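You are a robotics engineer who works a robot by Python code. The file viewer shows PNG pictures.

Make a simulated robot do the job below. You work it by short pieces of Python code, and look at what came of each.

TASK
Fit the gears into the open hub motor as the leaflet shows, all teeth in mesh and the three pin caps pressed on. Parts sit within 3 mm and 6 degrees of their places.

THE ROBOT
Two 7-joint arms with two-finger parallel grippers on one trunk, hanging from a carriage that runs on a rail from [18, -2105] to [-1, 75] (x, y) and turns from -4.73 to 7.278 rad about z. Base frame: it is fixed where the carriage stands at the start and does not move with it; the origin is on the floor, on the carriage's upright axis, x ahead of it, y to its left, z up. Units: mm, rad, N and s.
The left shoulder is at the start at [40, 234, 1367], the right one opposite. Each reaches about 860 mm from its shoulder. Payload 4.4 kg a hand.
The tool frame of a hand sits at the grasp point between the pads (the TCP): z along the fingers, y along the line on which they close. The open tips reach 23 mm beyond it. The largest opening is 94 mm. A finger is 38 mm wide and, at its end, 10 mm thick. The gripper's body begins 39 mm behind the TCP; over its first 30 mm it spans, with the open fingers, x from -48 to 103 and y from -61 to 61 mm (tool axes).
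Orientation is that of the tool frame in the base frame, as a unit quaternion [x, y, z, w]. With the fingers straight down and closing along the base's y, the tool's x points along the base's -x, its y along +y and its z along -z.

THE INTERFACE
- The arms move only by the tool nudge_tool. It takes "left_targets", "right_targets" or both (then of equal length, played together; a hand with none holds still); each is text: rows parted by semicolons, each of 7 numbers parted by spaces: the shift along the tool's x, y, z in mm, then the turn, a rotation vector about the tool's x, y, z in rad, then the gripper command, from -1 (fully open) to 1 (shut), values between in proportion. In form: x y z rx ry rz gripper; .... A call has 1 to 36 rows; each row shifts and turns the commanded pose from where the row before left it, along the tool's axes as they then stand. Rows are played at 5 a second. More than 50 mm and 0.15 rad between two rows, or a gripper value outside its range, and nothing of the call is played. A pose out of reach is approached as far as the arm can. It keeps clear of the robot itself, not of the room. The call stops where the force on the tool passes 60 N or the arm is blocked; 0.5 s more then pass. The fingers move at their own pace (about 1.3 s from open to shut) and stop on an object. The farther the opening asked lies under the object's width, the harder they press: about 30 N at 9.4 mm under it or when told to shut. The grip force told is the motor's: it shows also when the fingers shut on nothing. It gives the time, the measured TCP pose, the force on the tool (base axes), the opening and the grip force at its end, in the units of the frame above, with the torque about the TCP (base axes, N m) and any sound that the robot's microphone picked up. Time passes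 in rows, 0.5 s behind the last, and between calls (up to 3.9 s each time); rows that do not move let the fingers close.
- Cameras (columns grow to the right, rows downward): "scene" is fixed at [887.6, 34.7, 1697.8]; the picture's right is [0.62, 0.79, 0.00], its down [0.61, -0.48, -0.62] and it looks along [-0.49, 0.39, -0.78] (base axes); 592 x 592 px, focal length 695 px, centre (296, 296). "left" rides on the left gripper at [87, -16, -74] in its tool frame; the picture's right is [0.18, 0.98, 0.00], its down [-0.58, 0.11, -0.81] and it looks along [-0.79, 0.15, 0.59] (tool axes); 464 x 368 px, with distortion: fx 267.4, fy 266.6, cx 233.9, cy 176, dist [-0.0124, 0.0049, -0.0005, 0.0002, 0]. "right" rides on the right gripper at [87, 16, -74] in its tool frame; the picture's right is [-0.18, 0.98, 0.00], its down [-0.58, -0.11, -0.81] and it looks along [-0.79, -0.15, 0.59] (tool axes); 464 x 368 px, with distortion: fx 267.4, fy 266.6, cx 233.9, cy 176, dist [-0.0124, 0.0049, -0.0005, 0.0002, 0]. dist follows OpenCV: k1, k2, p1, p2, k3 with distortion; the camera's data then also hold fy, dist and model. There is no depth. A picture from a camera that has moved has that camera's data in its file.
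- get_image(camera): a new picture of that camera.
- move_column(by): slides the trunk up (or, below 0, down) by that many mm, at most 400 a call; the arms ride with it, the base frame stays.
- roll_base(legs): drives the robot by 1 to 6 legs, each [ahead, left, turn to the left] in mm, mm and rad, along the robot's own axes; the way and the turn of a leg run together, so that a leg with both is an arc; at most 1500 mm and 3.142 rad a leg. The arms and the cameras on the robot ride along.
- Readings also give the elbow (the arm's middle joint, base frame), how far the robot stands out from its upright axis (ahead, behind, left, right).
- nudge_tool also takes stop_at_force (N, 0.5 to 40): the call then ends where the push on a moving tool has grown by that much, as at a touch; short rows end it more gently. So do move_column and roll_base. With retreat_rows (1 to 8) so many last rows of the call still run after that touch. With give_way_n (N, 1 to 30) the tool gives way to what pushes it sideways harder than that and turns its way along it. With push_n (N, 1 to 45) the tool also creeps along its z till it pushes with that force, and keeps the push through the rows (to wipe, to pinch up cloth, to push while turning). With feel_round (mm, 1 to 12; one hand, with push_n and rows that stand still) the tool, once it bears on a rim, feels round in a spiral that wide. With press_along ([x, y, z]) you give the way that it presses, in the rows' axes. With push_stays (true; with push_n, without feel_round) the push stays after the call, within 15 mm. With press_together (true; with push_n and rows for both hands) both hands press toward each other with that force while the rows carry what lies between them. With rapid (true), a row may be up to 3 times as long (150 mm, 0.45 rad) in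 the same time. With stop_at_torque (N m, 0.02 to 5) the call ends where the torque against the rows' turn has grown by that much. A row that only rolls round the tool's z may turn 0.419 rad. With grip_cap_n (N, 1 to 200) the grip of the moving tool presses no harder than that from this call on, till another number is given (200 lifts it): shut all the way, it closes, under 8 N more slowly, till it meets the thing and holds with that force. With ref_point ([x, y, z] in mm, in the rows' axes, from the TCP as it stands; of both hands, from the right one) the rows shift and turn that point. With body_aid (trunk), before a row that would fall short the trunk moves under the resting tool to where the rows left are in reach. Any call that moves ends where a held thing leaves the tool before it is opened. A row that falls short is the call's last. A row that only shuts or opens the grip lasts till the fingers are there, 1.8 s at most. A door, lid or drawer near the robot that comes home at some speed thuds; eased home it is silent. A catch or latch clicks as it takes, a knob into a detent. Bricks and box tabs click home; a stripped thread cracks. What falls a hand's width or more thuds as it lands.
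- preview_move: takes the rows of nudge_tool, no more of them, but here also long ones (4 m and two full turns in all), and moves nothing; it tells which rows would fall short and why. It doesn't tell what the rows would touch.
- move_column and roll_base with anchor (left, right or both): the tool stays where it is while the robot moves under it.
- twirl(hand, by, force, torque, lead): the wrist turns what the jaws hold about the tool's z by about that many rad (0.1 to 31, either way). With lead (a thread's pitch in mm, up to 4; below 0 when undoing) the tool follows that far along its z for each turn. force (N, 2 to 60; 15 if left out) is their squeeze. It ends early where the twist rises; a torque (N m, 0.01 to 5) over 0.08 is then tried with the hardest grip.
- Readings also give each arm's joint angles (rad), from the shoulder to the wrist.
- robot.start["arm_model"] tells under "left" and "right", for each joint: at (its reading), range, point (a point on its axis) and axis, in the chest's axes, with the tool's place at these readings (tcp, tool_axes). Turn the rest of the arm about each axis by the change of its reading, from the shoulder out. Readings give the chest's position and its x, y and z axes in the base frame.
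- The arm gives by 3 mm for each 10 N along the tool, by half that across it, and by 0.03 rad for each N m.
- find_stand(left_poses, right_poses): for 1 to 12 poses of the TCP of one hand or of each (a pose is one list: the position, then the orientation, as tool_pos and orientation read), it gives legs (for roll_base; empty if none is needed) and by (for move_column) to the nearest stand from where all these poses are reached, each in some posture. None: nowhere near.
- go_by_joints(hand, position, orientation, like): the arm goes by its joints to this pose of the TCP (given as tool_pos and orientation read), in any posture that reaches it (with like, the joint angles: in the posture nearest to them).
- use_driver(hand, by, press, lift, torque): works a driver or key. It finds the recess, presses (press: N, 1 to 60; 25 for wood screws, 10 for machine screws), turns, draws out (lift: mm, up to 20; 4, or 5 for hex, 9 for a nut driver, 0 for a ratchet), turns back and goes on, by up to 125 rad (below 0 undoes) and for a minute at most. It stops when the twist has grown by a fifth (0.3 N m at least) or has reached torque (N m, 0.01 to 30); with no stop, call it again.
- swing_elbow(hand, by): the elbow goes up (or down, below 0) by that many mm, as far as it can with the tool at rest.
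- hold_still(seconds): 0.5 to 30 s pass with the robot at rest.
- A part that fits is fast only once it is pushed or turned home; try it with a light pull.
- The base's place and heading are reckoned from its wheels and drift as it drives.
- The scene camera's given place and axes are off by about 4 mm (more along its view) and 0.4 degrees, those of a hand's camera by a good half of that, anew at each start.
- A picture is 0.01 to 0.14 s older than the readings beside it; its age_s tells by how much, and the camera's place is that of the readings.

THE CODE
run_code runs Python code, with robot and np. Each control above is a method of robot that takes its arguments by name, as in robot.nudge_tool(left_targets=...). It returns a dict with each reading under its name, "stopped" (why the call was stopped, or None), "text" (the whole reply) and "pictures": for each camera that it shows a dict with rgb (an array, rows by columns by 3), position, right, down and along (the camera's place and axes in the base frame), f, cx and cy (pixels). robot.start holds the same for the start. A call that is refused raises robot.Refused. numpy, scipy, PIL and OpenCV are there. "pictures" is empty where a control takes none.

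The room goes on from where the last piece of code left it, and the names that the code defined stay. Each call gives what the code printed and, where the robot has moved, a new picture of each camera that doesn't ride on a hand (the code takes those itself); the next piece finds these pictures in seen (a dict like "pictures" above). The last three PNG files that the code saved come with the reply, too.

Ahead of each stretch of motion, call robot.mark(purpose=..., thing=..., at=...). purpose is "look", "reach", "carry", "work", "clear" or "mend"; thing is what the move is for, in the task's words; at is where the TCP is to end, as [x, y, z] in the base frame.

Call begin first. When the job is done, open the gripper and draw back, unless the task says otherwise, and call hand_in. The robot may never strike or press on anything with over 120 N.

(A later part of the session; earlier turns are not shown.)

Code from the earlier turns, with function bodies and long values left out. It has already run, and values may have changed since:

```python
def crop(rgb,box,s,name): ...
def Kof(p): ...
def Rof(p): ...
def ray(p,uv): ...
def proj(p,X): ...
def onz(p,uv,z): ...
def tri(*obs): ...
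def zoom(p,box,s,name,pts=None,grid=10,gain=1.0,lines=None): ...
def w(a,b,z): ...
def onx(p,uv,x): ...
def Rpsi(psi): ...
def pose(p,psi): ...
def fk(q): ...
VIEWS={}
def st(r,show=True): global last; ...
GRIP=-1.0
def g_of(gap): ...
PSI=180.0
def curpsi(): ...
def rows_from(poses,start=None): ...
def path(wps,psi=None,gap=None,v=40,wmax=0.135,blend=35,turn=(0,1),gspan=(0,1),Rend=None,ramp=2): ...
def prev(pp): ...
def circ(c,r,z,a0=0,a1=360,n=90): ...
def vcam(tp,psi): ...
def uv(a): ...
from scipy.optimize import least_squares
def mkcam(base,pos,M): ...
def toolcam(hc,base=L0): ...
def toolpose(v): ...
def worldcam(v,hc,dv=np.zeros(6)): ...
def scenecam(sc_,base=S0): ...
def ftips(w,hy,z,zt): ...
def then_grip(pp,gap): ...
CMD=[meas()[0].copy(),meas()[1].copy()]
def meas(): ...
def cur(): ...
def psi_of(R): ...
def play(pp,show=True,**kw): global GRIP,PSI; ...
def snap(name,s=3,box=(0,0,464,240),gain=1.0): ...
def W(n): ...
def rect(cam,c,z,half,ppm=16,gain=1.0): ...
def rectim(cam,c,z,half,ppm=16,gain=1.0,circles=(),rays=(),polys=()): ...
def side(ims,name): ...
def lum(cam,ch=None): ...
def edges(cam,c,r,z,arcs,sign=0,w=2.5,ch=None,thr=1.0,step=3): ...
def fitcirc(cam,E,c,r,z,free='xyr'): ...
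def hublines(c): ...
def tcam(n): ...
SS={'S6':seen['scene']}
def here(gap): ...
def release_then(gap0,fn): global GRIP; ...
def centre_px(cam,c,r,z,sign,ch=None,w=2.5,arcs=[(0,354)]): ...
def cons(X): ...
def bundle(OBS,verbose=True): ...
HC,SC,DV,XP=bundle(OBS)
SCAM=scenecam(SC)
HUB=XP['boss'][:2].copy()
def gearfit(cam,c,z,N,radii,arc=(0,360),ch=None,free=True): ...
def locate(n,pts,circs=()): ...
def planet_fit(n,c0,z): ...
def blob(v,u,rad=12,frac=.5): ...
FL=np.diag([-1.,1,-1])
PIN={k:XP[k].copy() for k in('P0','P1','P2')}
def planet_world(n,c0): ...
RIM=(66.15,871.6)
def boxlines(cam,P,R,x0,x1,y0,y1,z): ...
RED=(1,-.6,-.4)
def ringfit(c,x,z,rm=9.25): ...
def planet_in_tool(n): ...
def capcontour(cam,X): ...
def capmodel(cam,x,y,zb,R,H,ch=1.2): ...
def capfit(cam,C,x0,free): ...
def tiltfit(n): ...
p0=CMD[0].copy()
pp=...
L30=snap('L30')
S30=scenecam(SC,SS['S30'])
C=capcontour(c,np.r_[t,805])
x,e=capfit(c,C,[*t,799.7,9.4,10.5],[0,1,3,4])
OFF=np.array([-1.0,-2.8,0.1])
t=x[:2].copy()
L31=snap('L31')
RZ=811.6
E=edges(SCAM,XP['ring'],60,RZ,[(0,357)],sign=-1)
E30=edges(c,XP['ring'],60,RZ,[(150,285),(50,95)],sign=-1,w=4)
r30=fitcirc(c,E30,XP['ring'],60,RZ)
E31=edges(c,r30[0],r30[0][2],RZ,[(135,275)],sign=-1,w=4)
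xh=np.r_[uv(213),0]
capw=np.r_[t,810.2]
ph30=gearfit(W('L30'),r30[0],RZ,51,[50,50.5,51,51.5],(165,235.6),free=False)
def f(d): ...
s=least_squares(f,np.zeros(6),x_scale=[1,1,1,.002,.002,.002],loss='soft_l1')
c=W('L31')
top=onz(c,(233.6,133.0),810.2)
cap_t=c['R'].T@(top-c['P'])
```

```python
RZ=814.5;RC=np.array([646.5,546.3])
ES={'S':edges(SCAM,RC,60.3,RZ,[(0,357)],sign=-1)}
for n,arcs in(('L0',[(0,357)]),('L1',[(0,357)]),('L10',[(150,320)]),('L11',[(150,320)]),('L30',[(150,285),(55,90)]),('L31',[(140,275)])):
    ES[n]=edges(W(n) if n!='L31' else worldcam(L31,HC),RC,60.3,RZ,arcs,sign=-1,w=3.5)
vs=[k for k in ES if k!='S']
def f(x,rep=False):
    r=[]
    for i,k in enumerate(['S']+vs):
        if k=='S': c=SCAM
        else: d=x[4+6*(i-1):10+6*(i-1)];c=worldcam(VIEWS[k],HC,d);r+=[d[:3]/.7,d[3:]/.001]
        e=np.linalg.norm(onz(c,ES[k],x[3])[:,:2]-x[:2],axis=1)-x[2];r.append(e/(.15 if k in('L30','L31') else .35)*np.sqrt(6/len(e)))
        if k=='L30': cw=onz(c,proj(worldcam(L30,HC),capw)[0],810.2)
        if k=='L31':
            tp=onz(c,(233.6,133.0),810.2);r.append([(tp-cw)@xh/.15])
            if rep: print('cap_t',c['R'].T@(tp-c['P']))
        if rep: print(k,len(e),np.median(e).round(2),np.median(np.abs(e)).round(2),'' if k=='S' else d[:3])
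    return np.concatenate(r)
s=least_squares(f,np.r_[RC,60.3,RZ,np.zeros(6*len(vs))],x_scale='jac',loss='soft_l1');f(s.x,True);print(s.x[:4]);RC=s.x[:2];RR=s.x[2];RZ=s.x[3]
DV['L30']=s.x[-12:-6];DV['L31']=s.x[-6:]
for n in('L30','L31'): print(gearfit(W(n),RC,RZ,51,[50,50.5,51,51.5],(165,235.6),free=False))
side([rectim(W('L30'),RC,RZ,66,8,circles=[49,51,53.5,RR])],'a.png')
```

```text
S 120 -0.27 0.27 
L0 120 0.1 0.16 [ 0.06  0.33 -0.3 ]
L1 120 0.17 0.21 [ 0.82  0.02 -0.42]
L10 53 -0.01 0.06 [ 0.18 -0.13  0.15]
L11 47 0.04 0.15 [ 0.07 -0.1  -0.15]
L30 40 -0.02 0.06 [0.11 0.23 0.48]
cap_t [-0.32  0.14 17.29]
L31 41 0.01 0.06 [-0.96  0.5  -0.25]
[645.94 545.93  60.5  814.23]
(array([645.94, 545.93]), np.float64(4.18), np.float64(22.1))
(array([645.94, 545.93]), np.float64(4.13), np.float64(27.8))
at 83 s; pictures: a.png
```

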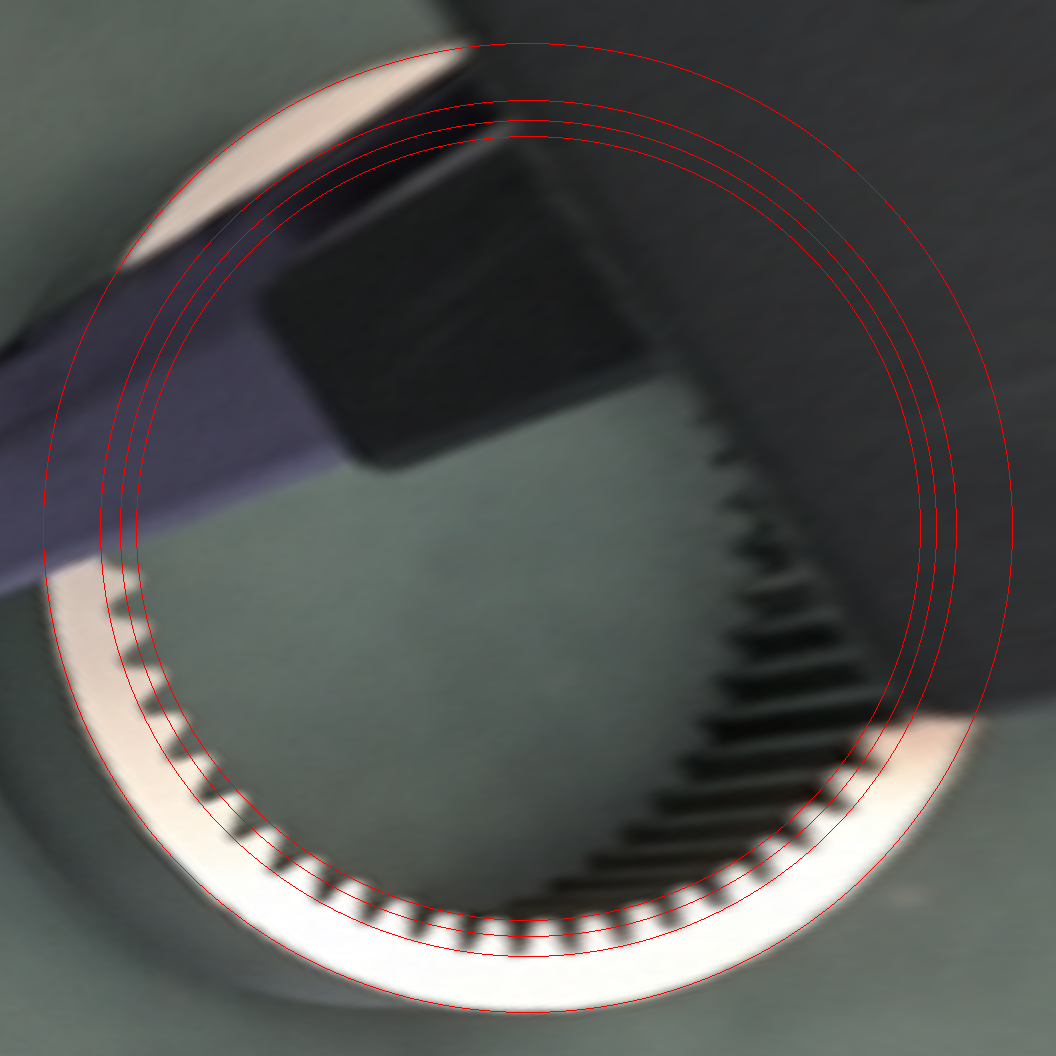

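```python
cap_t=np.array([-0.1,0.1,17.1]);PIN['P2']=np.array([397.1,334.2,887.45]);PIN['P1']=np.array([394.2,391.5,887.45])
psi=243;t=PIN['P2'][:2]-(Rpsi(psi)@cap_t)[:2];zt=887.5+cap_t[2]+10.5+14
OFF=np.array([-0.6,-0.3,0.3]);p0=CMD[0].copy()
robot.mark(purpose='carry',thing='second pin cap',at=[t[0],t[1],907])
pp=path([[p0[0],p0[1],935],np.r_[t+[9,15],952]-OFF,np.r_[t,zt]-OFF],psi=psi,v=38,blend=55,turn=(.1,1))
play(pp)
L32=snap('L32');tiltfit('L32')
side([zoom(VIEWS[n],(200,70,270,155),9,'a.png',grid=5,gain=1.3) for n in('L26','L32')],'a.png')
```

```text
t 85.9 pos [398.  331.3 931.3] psi 242.52 tilt [0.04 0.16] F [-0.5  0.1 -0.4] T [ 0.   -0.01 -0.01] gap 18.0 grip 29.6 
   q [ 0.69  1.14 -0.85  2.17  1.24 -1.67  1.98] elbow [ 166.   563.6 1070.4] chest 1195.9 stopped None
   >> ["left joints allow a turn about the tool's z of: [5.061, -1.047]"]
   cmd [397.74 334.37 928.8 ] 243.00 meas-cmd [ 0.26 -3.07  2.5 ]
L32 pose [398.43 331.25 931.65] psi 242.56 tilt [-0.03  0.1 ] cam-in-tool [ 86.35 -16.23 -74.95] pose-cmd [ 0.68 -3.12  2.85]
L32 top [ -0.32   0.13 -17.05] tilt -2.87 res 0.194
at 86 s; pictures: scene, L32.png, a.png
```

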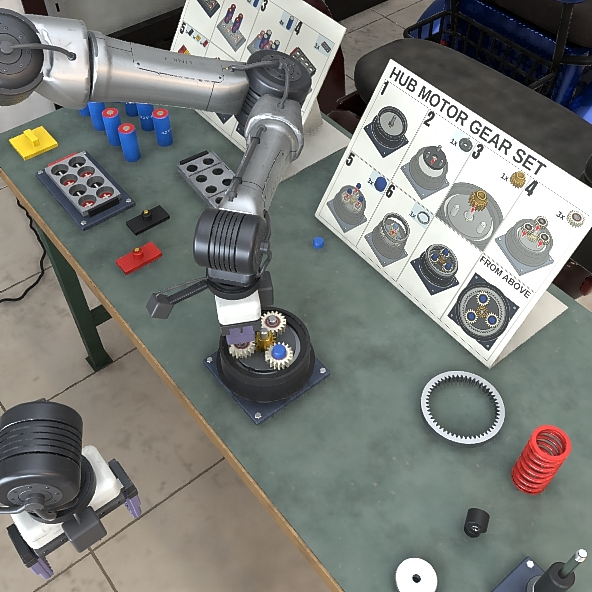

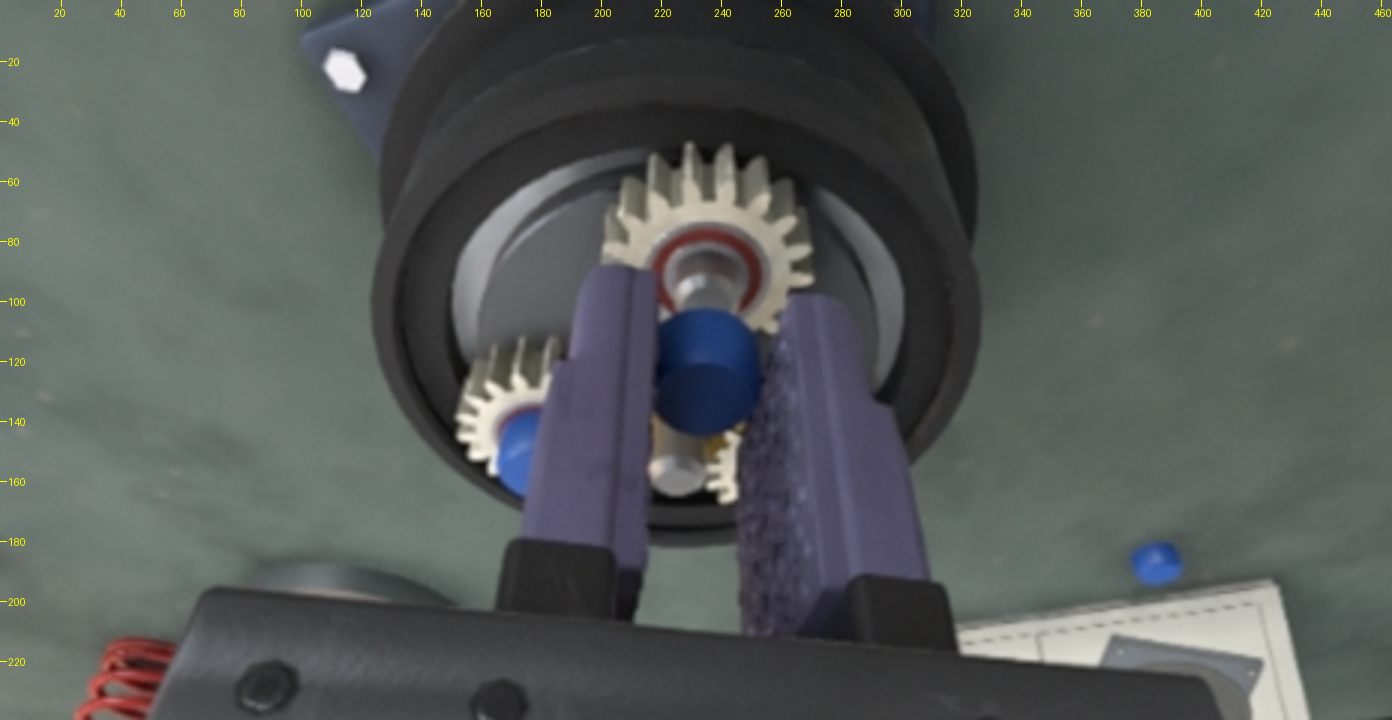

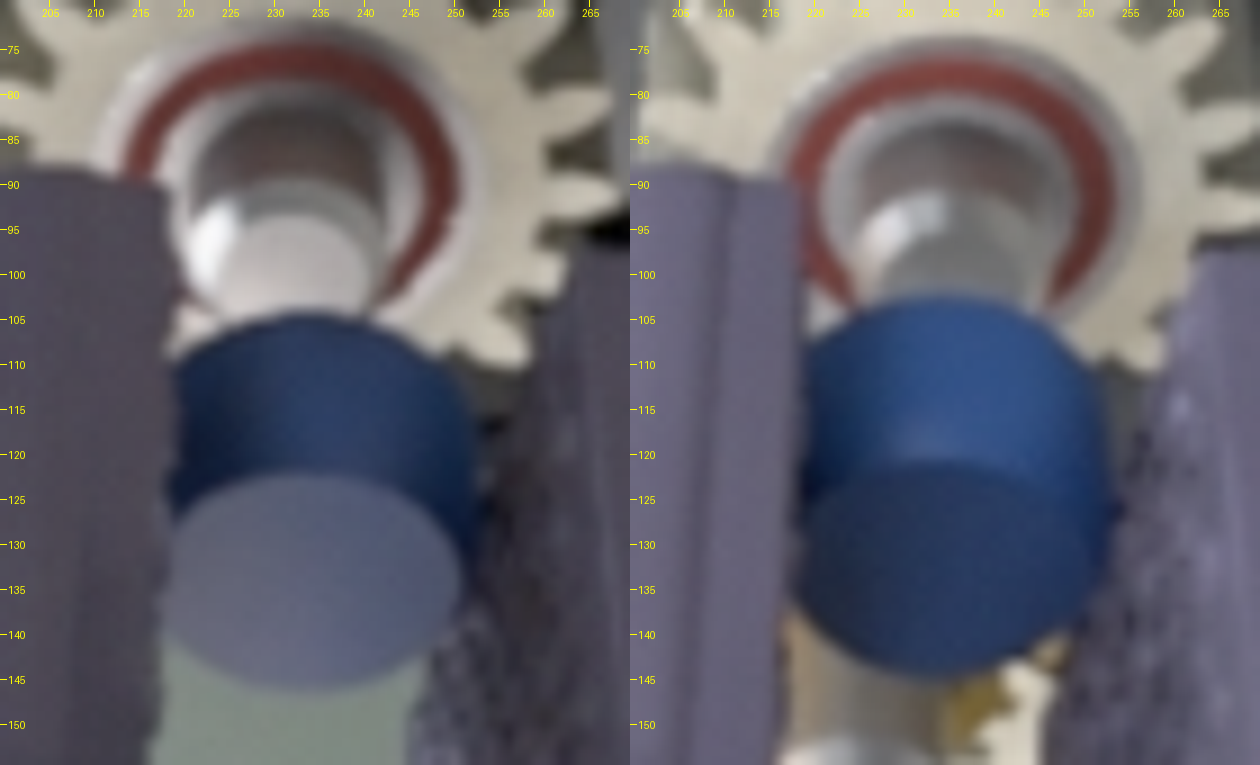

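```python
def capext(n):
    t=tcam(n);C0=np.array([-0.3,0.1,-16.4])
    Et=edges(t,C0,8.2,C0[2],[(-30,50)],sign=1,step=5,w=3.5);Eb=edges(t,C0,9.4,C0[2]-10.5,[(150,230)],sign=1,step=5,w=3.5)
    def f(x): return np.r_[np.linalg.norm(onz(t,Et,x[2])[:,:2]-x[:2],axis=1)-8.2,np.linalg.norm(onz(t,Eb,x[2]-10.5)[:,:2]-x[:2],axis=1)-9.4]
    s=least_squares(f,C0,loss='soft_l1',f_scale=.1);print(n,FL@s.x,len(Et),len(Eb),np.median(np.abs(s.fun)).round(3))
for n in('L26','L32'): capext(n)
c=W('L32')
b=blob(L32,(114.5,23));print(b,proj(c,XP['b2']))
E=edges(c,HUB,*RIM,[(-30,35),(62,80),(125,170)],sign=1,w=3.5);print('rim',fitcirc(c,E,HUB,*RIM))
c=locate('L32',[(XP['b2'],b)],[(E,HUB,*RIM)])
Er=edges(c,PIN['P2'],10.5,879.3,[(130,340)],sign=-1,ch=RED,step=6);Ei=edges(c,PIN['P2'],8,879.3,[(140,340)],sign=1,ch=RED,step=6);print('ring',fitcirc(c,Er,PIN['P2'],10.5,879.3),fitcirc(c,Ei,PIN['P2'],8,879.3))
print('pin top',onz(c,(235.1,101.6),887.45))
bot=c['P']+c['R']@(cap_t+[0,0,10.5]);print('cap bottom',bot)
S32=scenecam(SC,seen['scene'])
zoom(S32,(212,310,300,370),14,'a.png',grid=5,lines=[boxlines(S32,c['P'],c['R'],-18.5,18.5,-19,-9,23),boxlines(S32,c['P'],c['R'],-27,27,-46,46,-39)])
```

```text
L26 [ 0.69 -0.06 15.22] 17 17 0.038
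L32 [ 1.61 -0.04 15.36] 17 17 0.062
(114.3569027341999, 23.25354018294404) [[116.48  23.8 ]]
rim (array([413.83, 364.53,  66.43, 871.6 ]), 0.067, 42)
 res [[0.06, 1.01]]
 circ 66.15 42 -0.05 0.11
L32 dv [-1.16  0.37 -0.78] [-0.02  0.    0.04] true [397.27 331.61 930.87] true-cmd [-0.48 -2.75  2.07]
ring (array([396.96, 334.14,  10.27, 879.3 ]), 0.036, 36) (array([397.05, 334.26,   8.08, 879.3 ]), 0.029, 34)
pin top [397.03 334.18 887.45]
cap bottom [397.21 331.79 903.27]
at 86 s; pictures: a.png
```

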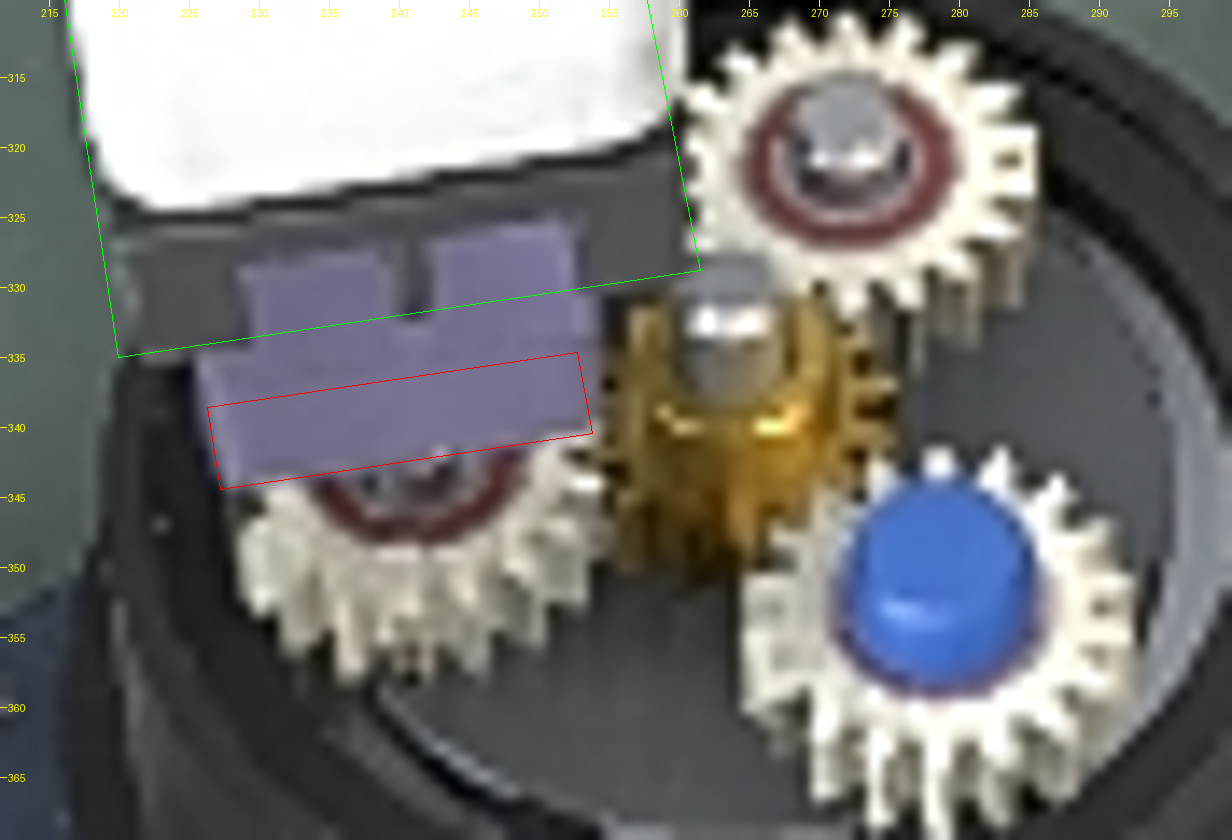

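```python
cap_t=np.array([0.35,0.05,16.6]);PIN['P2']=np.array([397.03,334.2,887.45])
c=W('L32');CMD[0]=c['P'].copy()   # re-base the bookkeeping on the located pose
robot.mark(purpose='work',thing='second pin cap',at=[397.2,334.4,907])
p0=CMD[0]+[0.0,2.85,0];R1=Rpsi(243.3)
poses=[(p0-[0,1.2,4],R1,GRIP)]+[(p0-[0,0,d],R1,GRIP) for d in (9,13,16,18,19.5,21,22.5,24,25.5)]
play((poses,243.3),stop_at_force=6)
L33=snap('L33',s=0);capext('L33')
c=W('L33');b=blob(L33,proj(c,XP['b2'])[0])
E=edges(c,HUB,*RIM,[(-30,35),(62,80),(125,170)],sign=1,w=3.5)
c=locate('L33',[(XP['b2'],b)],[(E,HUB,*RIM)])
print('cap bottom',c['P']+c['R']@(cap_t+[0,0,10.5]))
side([zoom(VIEWS[n],(200,80,270,155),9,'a.png',grid=5,gain=1.3) for n in('L32','L33')],'a.png')
```

```text
t 88.5 pos [396.8 335.6 908.4] psi 243.18 tilt [0.04 0.16] F [-0.2 -0.1  1.5] T [-0.01  0.03  0.  ] gap 18.0 grip 30.2 
   q [ 0.65  1.14 -0.87  2.15  1.2  -1.62  1.97] elbow [ 165.2  565.3 1065.3] chest 1195.9 stopped stopped in row 10 (left hand): the force on the tool changed by as much as was asked; the commanded pose now lies on the row's line, as far along as the tool got
   >> ["left joints allow a turn about the tool's z of: [5.061, -1.047]", "stopped in row 10 (left hand): the force on the tool changed by as much as was asked; the commanded pose now lies on the row's line, as far along as the tool got"]
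   cmd [397.27 334.46 905.37] 243.30 meas-cmd [-0.47  1.14  3.03]
L33 pose [396.96 336.14 908.14] psi 243.16 tilt [-0.02  0.12] cam-in-tool [ 85.64 -15.   -73.65] pose-cmd [-0.31  1.68  2.77]
L33 [8.24 0.04 7.26] 9 3 0.098
 res [[-0.01, 1.17]]
 circ 66.15 40 -0.05 0.08
L33 dv [ 0.35 -0.92 -0.02] [-0.05  0.01  0.04] true [397.31 335.22 908.12] true-cmd [0.04 0.76 2.75]
cap bottom [397.09 334.96 881.02]
at 88 s; pictures: scene, a.png
```

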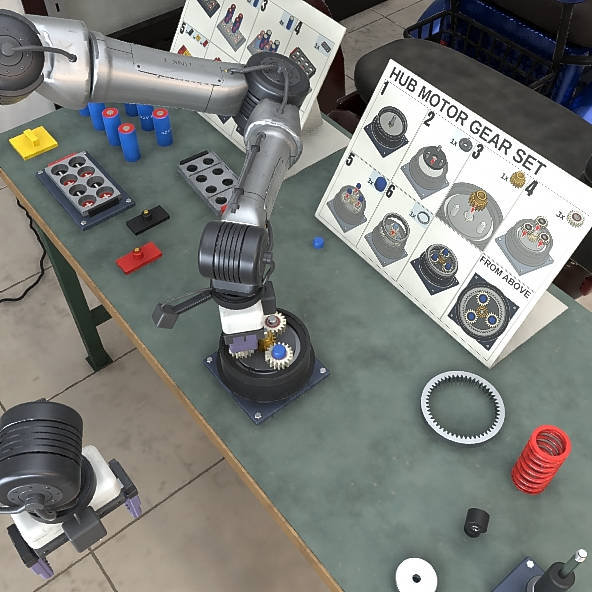

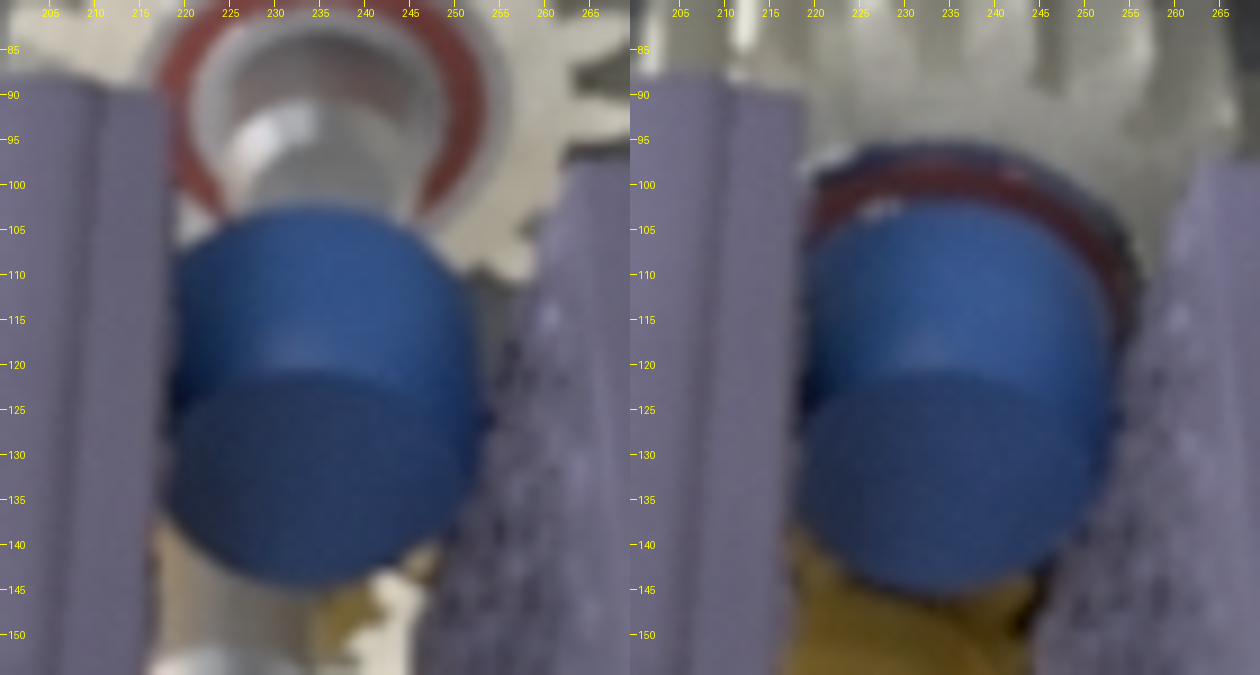

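```python
CMD[0]=c['P'].copy()
def press_cap(depth=9.5):
    p0=CMD[0].copy();R1=CMD[1];k=np.array([-0.11,-0.03,-1])
    r=play(([(p0+k*d,R1,GRIP) for d in np.r_[np.linspace(depth/6,depth,6)]],PSI),stop_at_force=28)
    if 'snap' in r['text'] and r['stopped'] is None:
        play(([(p0+k*d,R1,GRIP) for d in (5,1,-1,-1,-1,-1)],PSI))
press_cap()
L34=snap('L34')
side([zoom(VIEWS[n],(200,80,270,155),9,'a.png',grid=5,gain=1.3) for n in('L33','L34')],'a.png')
```

```text
t 89.9 pos [397.6 334.6 906.8] psi 242.93 tilt [ 0.16 -0.04] F [-3.2 -1.4 22.5] T [-0.07  0.15  0.04] gap 18.0 grip 30.5 
   q [ 0.64  1.14 -0.87  2.15  1.19 -1.61  1.97] elbow [ 163.5  566.6 1066.2] chest 1195.8 stopped None
   >> ["left joints allow a turn about the tool's z of: [5.061, -1.047]", 'heard: snap']
   cmd [396.26 334.94 898.62] 243.30 meas-cmd [ 1.34 -0.34  8.18]
t 91.2 pos [397.6 334.6 906.8] psi 243.18 tilt [-0.06  0.1 ] F [ 0.7  0.4 -3.1] T [-0.02 -0.09 -0.04] gap 17.9 grip 29.8 
   q [ 0.65  1.14 -0.87  2.15  1.19 -1.62  1.97] elbow [ 165.8  564.1 1062.4] chest 1195.3 stopped None
   >> ["left joints allow a turn about the tool's z of: [5.061, -1.047]"]
   cmd [397.42 335.25 909.12] 243.30 meas-cmd [ 0.18 -0.65 -2.32]
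L34 pose [397.16 335.46 907.42] psi 243.13 tilt [-0.07  0.11] cam-in-tool [ 85.82 -13.48 -75.21] pose-cmd [-0.26  0.21 -1.7 ]
at 91 s; pictures: scene, L34.png, a.png
```

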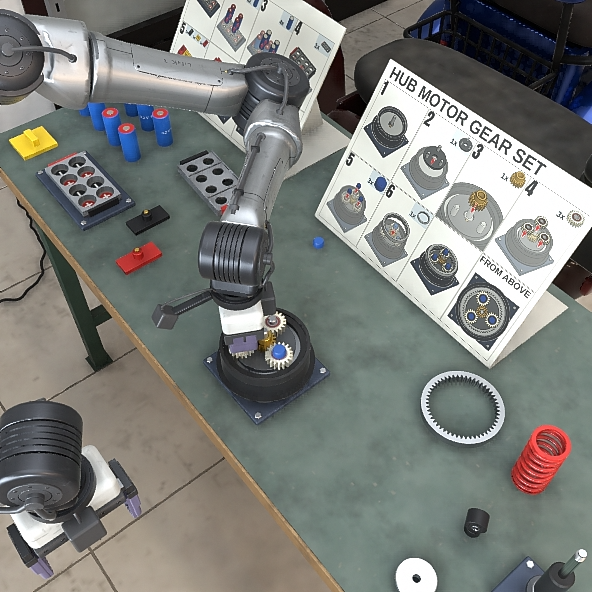

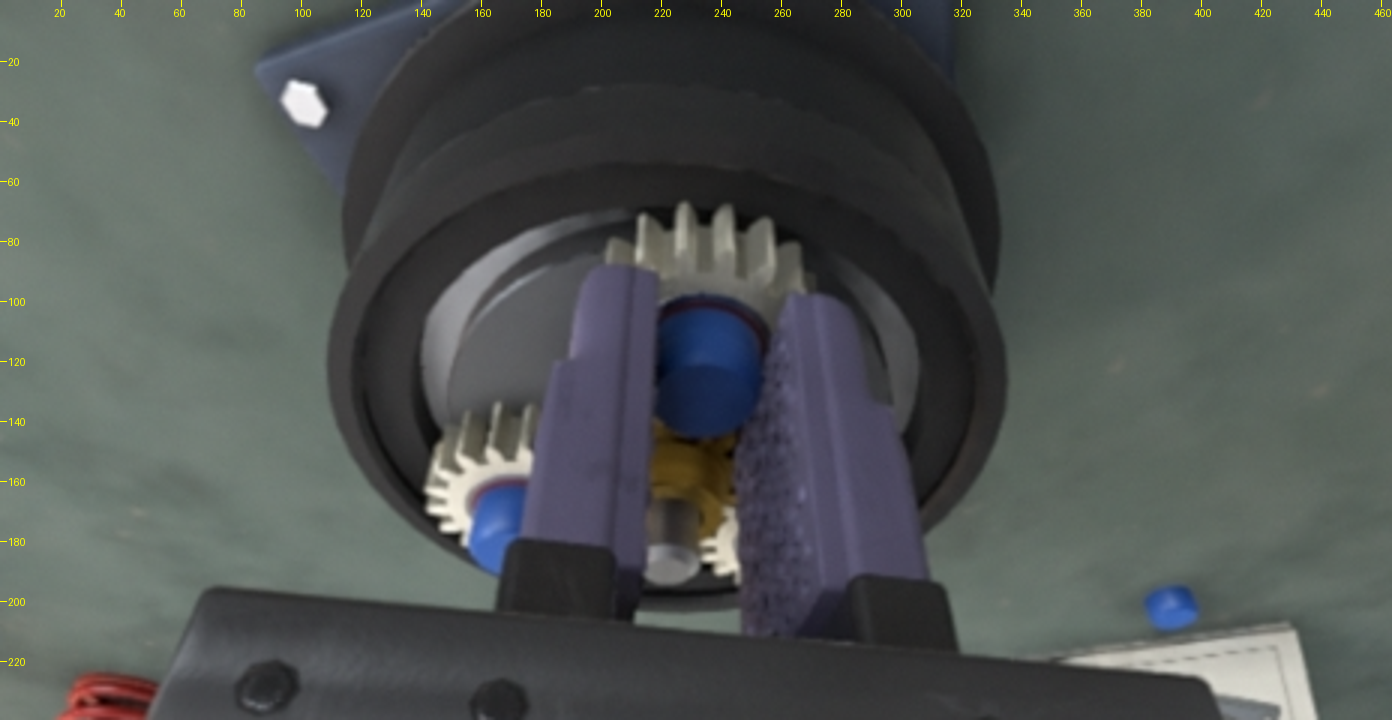

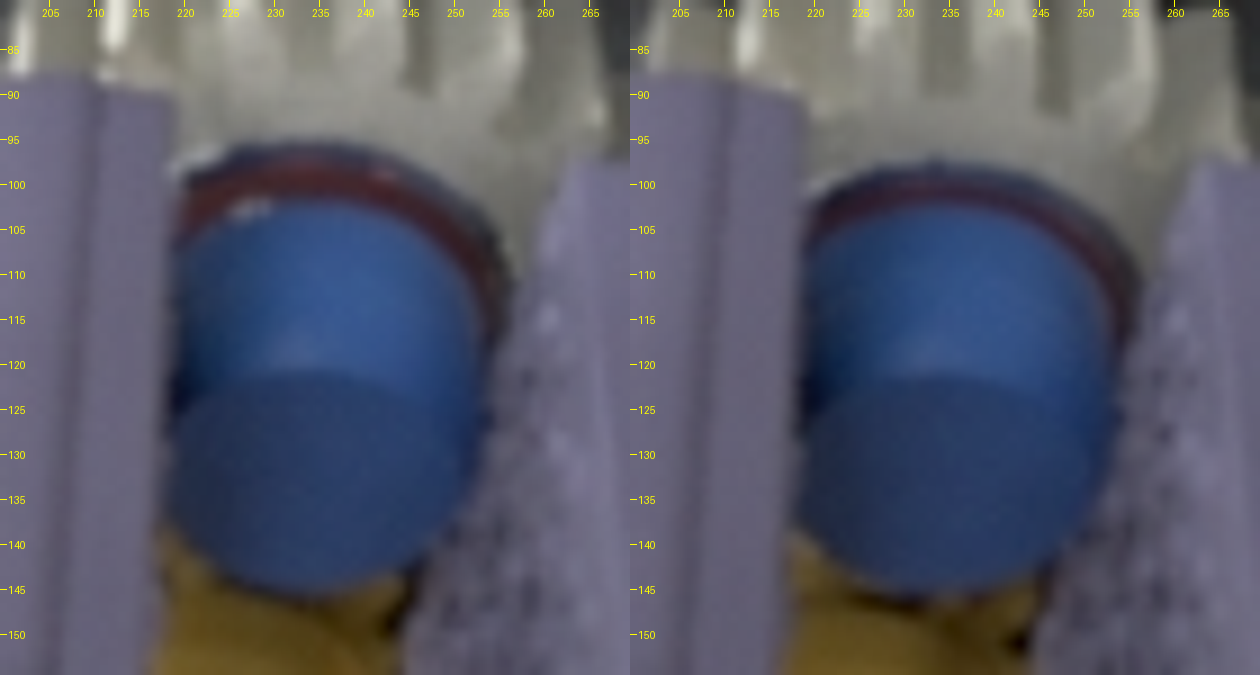

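```python
robot.mark(purpose='clear',thing='second pin cap',at=[397,335,945])
play(([(CMD[0]+[0,0,-1.5],CMD[1],GRIP),(CMD[0]+[0,0,-1.5],CMD[1],g_of(27))],PSI),show=False)
p0=CMD[0].copy();t=np.array([260.7,593.8]);OFF=np.array([0,0,0.3])
robot.mark(purpose='reach',thing='third pin cap',at=[t[0],t[1],826])
pp=path([p0+[0,0,40],np.r_[t+[7,-14],932]-OFF,np.r_[t,860]-OFF],psi=270,gap=36,turn=(0.12,1),gspan=(0.1,.6),v=40,blend=24)
prev(pp);play(pp)
L35=snap('L35')
SS['S35']=robot.get_image(camera='scene')['pictures']['scene'];S35=scenecam(SC,SS['S35'])
c=W('L35');C=capcontour(c,np.r_[t,805]);x,e=capfit(c,C,[*t,799.7,9.4,10.5],[0,1,3,4]);print(x,e)
zoom(S35,(215,298,315,385),10,'a.png',grid=5)
```

```text
12 rows; every row is in reach
t 95.1 pos [259.7 595.3 857.7] psi 269.92 tilt [-0.08 -0.08] F [1.2 0.6 0.3] T [-0.02  0.03 -0.01] gap 37.1 grip 0.0 
   q [ 0.4   1.8  -1.17  1.91  1.53 -0.79  1.75] elbow [  32.1  606.  1250.5] chest 1195.8 stopped None
   >> ["left joints allow a turn about the tool's z of: [4.712, -1.222]"]
   cmd [260.7 593.8 859.7] 270.00 meas-cmd [-1.   1.5 -2. ]
L35 pose [260.96 596.09 858.68] psi 269.89 tilt [-0.15 -0.1 ] cam-in-tool [ 85.28 -17.81 -76.  ] pose-cmd [ 0.26  2.29 -1.02]
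[260.98 593.38 799.7    9.34  10.51] 0.14
at 95 s; pictures: scene, L35.png, a.png
```

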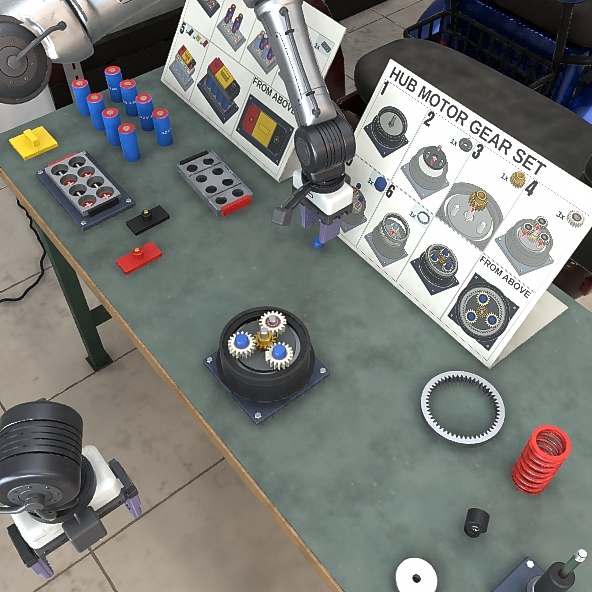

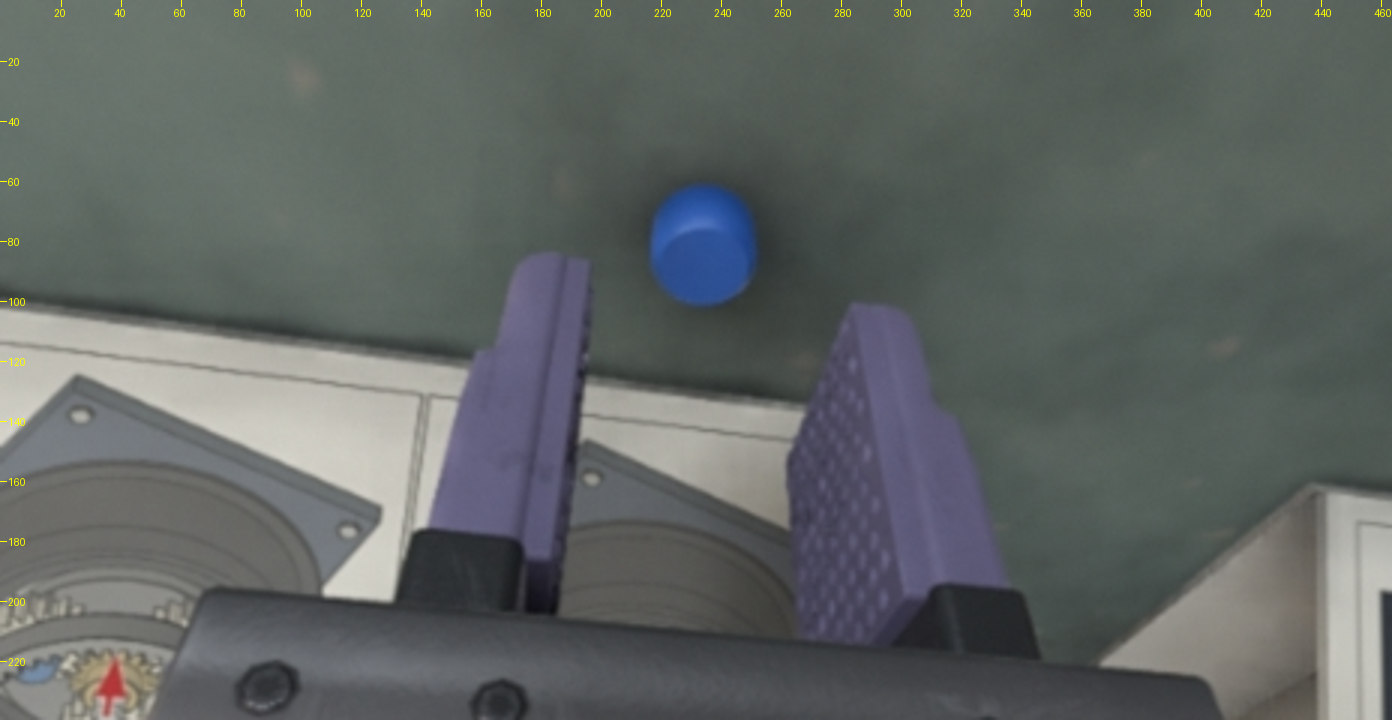

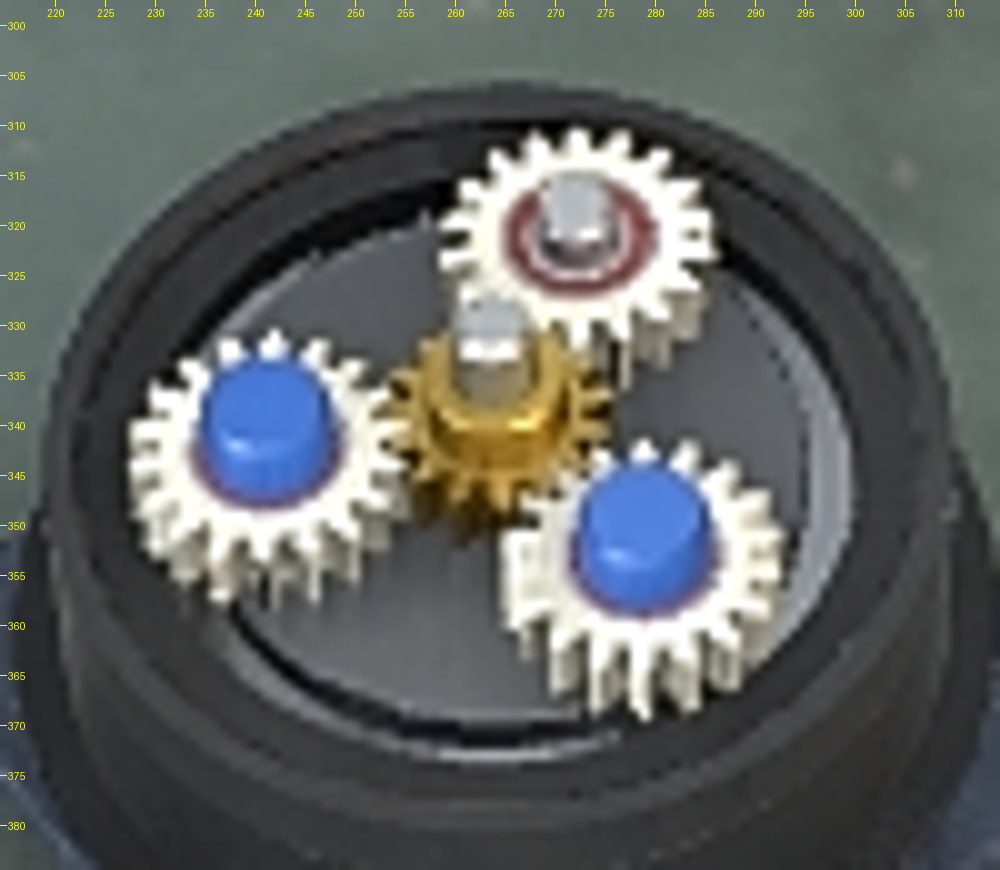

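```python
OFF=np.array([0.2,2.0,-1.5]);t=x[:2].copy()
robot.mark(purpose='reach',thing='third pin cap',at=[t[0],t[1],826])
play(then_grip(path([np.r_[t,843]-OFF,np.r_[t,826.2]-OFF],psi=270,gap=30,v=16),0))
L36=snap('L36')
zoom(L36,(200,85,270,160),10,'a.png',gain=1.4,grid=5)
```

```text
t 97.2 pos [260.3 591.7 826.4] psi 269.92 tilt [-0.08 -0.08] F [ 0.  -0.1 -0.4] T [0.01 0.01 0.  ] gap 17.9 grip 29.6 
   q [ 0.37  1.73 -1.19  1.87  1.48 -0.75  1.78] elbow [  42.5  611.7 1229. ] chest 1195.8 stopped None
   >> ["left joints allow a turn about the tool's z of: [4.712, -1.222]"]
   cmd [260.78 591.38 827.7 ] 270.00 meas-cmd [-0.48  0.32 -1.3 ]
L36 pose [261.17 592.28 826.89] psi 269.92 tilt [-0.15 -0.07] cam-in-tool [ 85.78 -17.12 -74.9 ] pose-cmd [ 0.39  0.9  -0.81]
at 97 s; pictures: scene, L36.png, a.png
```

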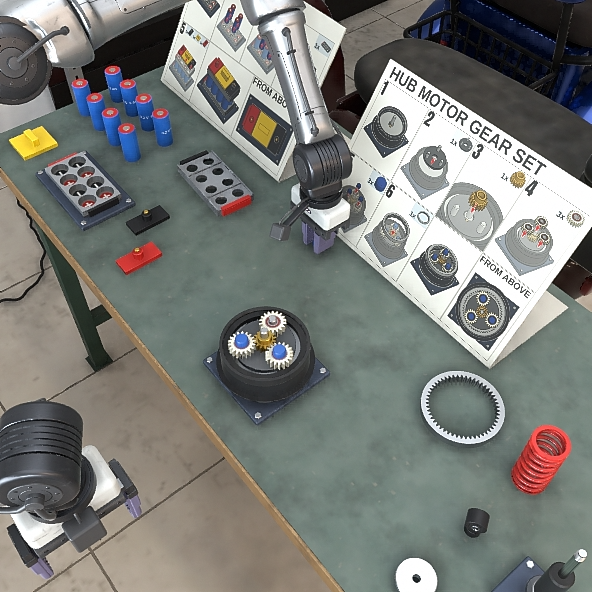

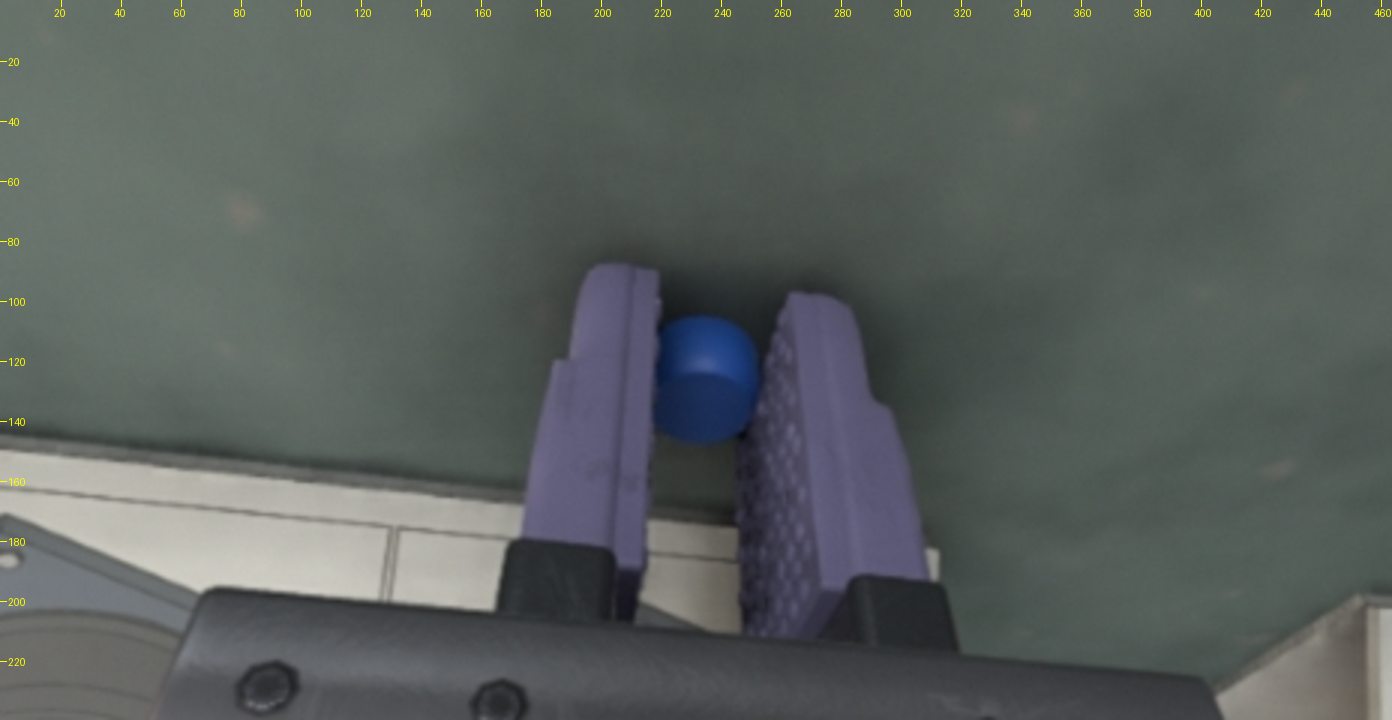

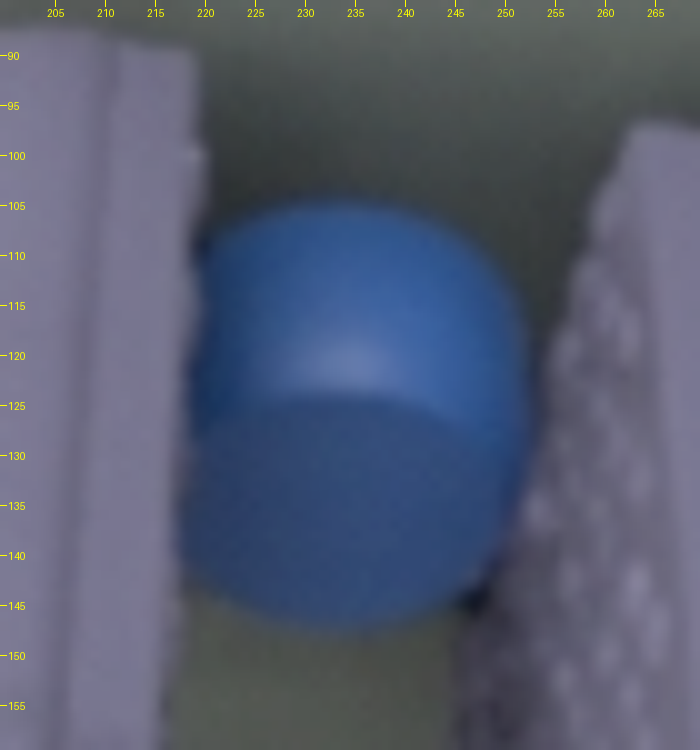

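```python
c=W('L36');top=onz(c,(233.2,136.0),810.45);cap_t=c['R'].T@(top-c['P']);print(top,cap_t)
o=centre_px(S35,PIN['P1'],11.2,879.3,1,ch=(0,.5,.5));print(o);PIN['P1'][:2]=o[1][:2]
psi=295;t=PIN['P1'][:2]-(Rpsi(psi)@cap_t)[:2];zt=887.5+cap_t[2]+10.5+14
OFF=np.array([0.3,0.6,-0.6]);p0=CMD[0].copy()
robot.mark(purpose='carry',thing='third pin cap',at=[t[0],t[1],907])
pp=path([[p0[0],p0[1]-3,930],np.r_[t+[-9,14],952]-OFF,np.r_[t,zt]-OFF],psi=psi,v=38,blend=55,turn=(.2,1))
prev(pp);play(pp)
L37=snap('L37')
zoom(L37,(195,70,275,160),11,'a.png',grid=5,gain=1.2)
```

```text
[260.97 593.76 810.45] [-1.5   0.16 16.44]
(array([272.43, 321.03]), array([394.47, 392.25,  11.34, 879.3 ]), 0.153, 60)
11 rows; every row is in reach
t 99.8 pos [396.  392.5 929.2] psi 294.75 tilt [0.03 0.25] F [ 1.4 -0.6 -0.4] T [0.03 0.   0.01] gap 17.9 grip 30.0 
   q [ 0.6   1.27 -0.78  2.11  1.28 -1.57  2.73] elbow [ 133.6  584.3 1101.9] chest 1195.8 stopped None
   >> ["left joints allow a turn about the tool's z of: [5.76, -0.175]"]
   cmd [394.95 390.36 929.04] 295.00 meas-cmd [1.05 2.14 0.16]
L37 pose [396.18 393.16 929.11] psi 294.82 tilt [-0.02  0.27] cam-in-tool [ 85.92 -16.37 -73.69] pose-cmd [1.23 2.8  0.07]
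at 100 s; pictures: scene, L37.png, a.png
```

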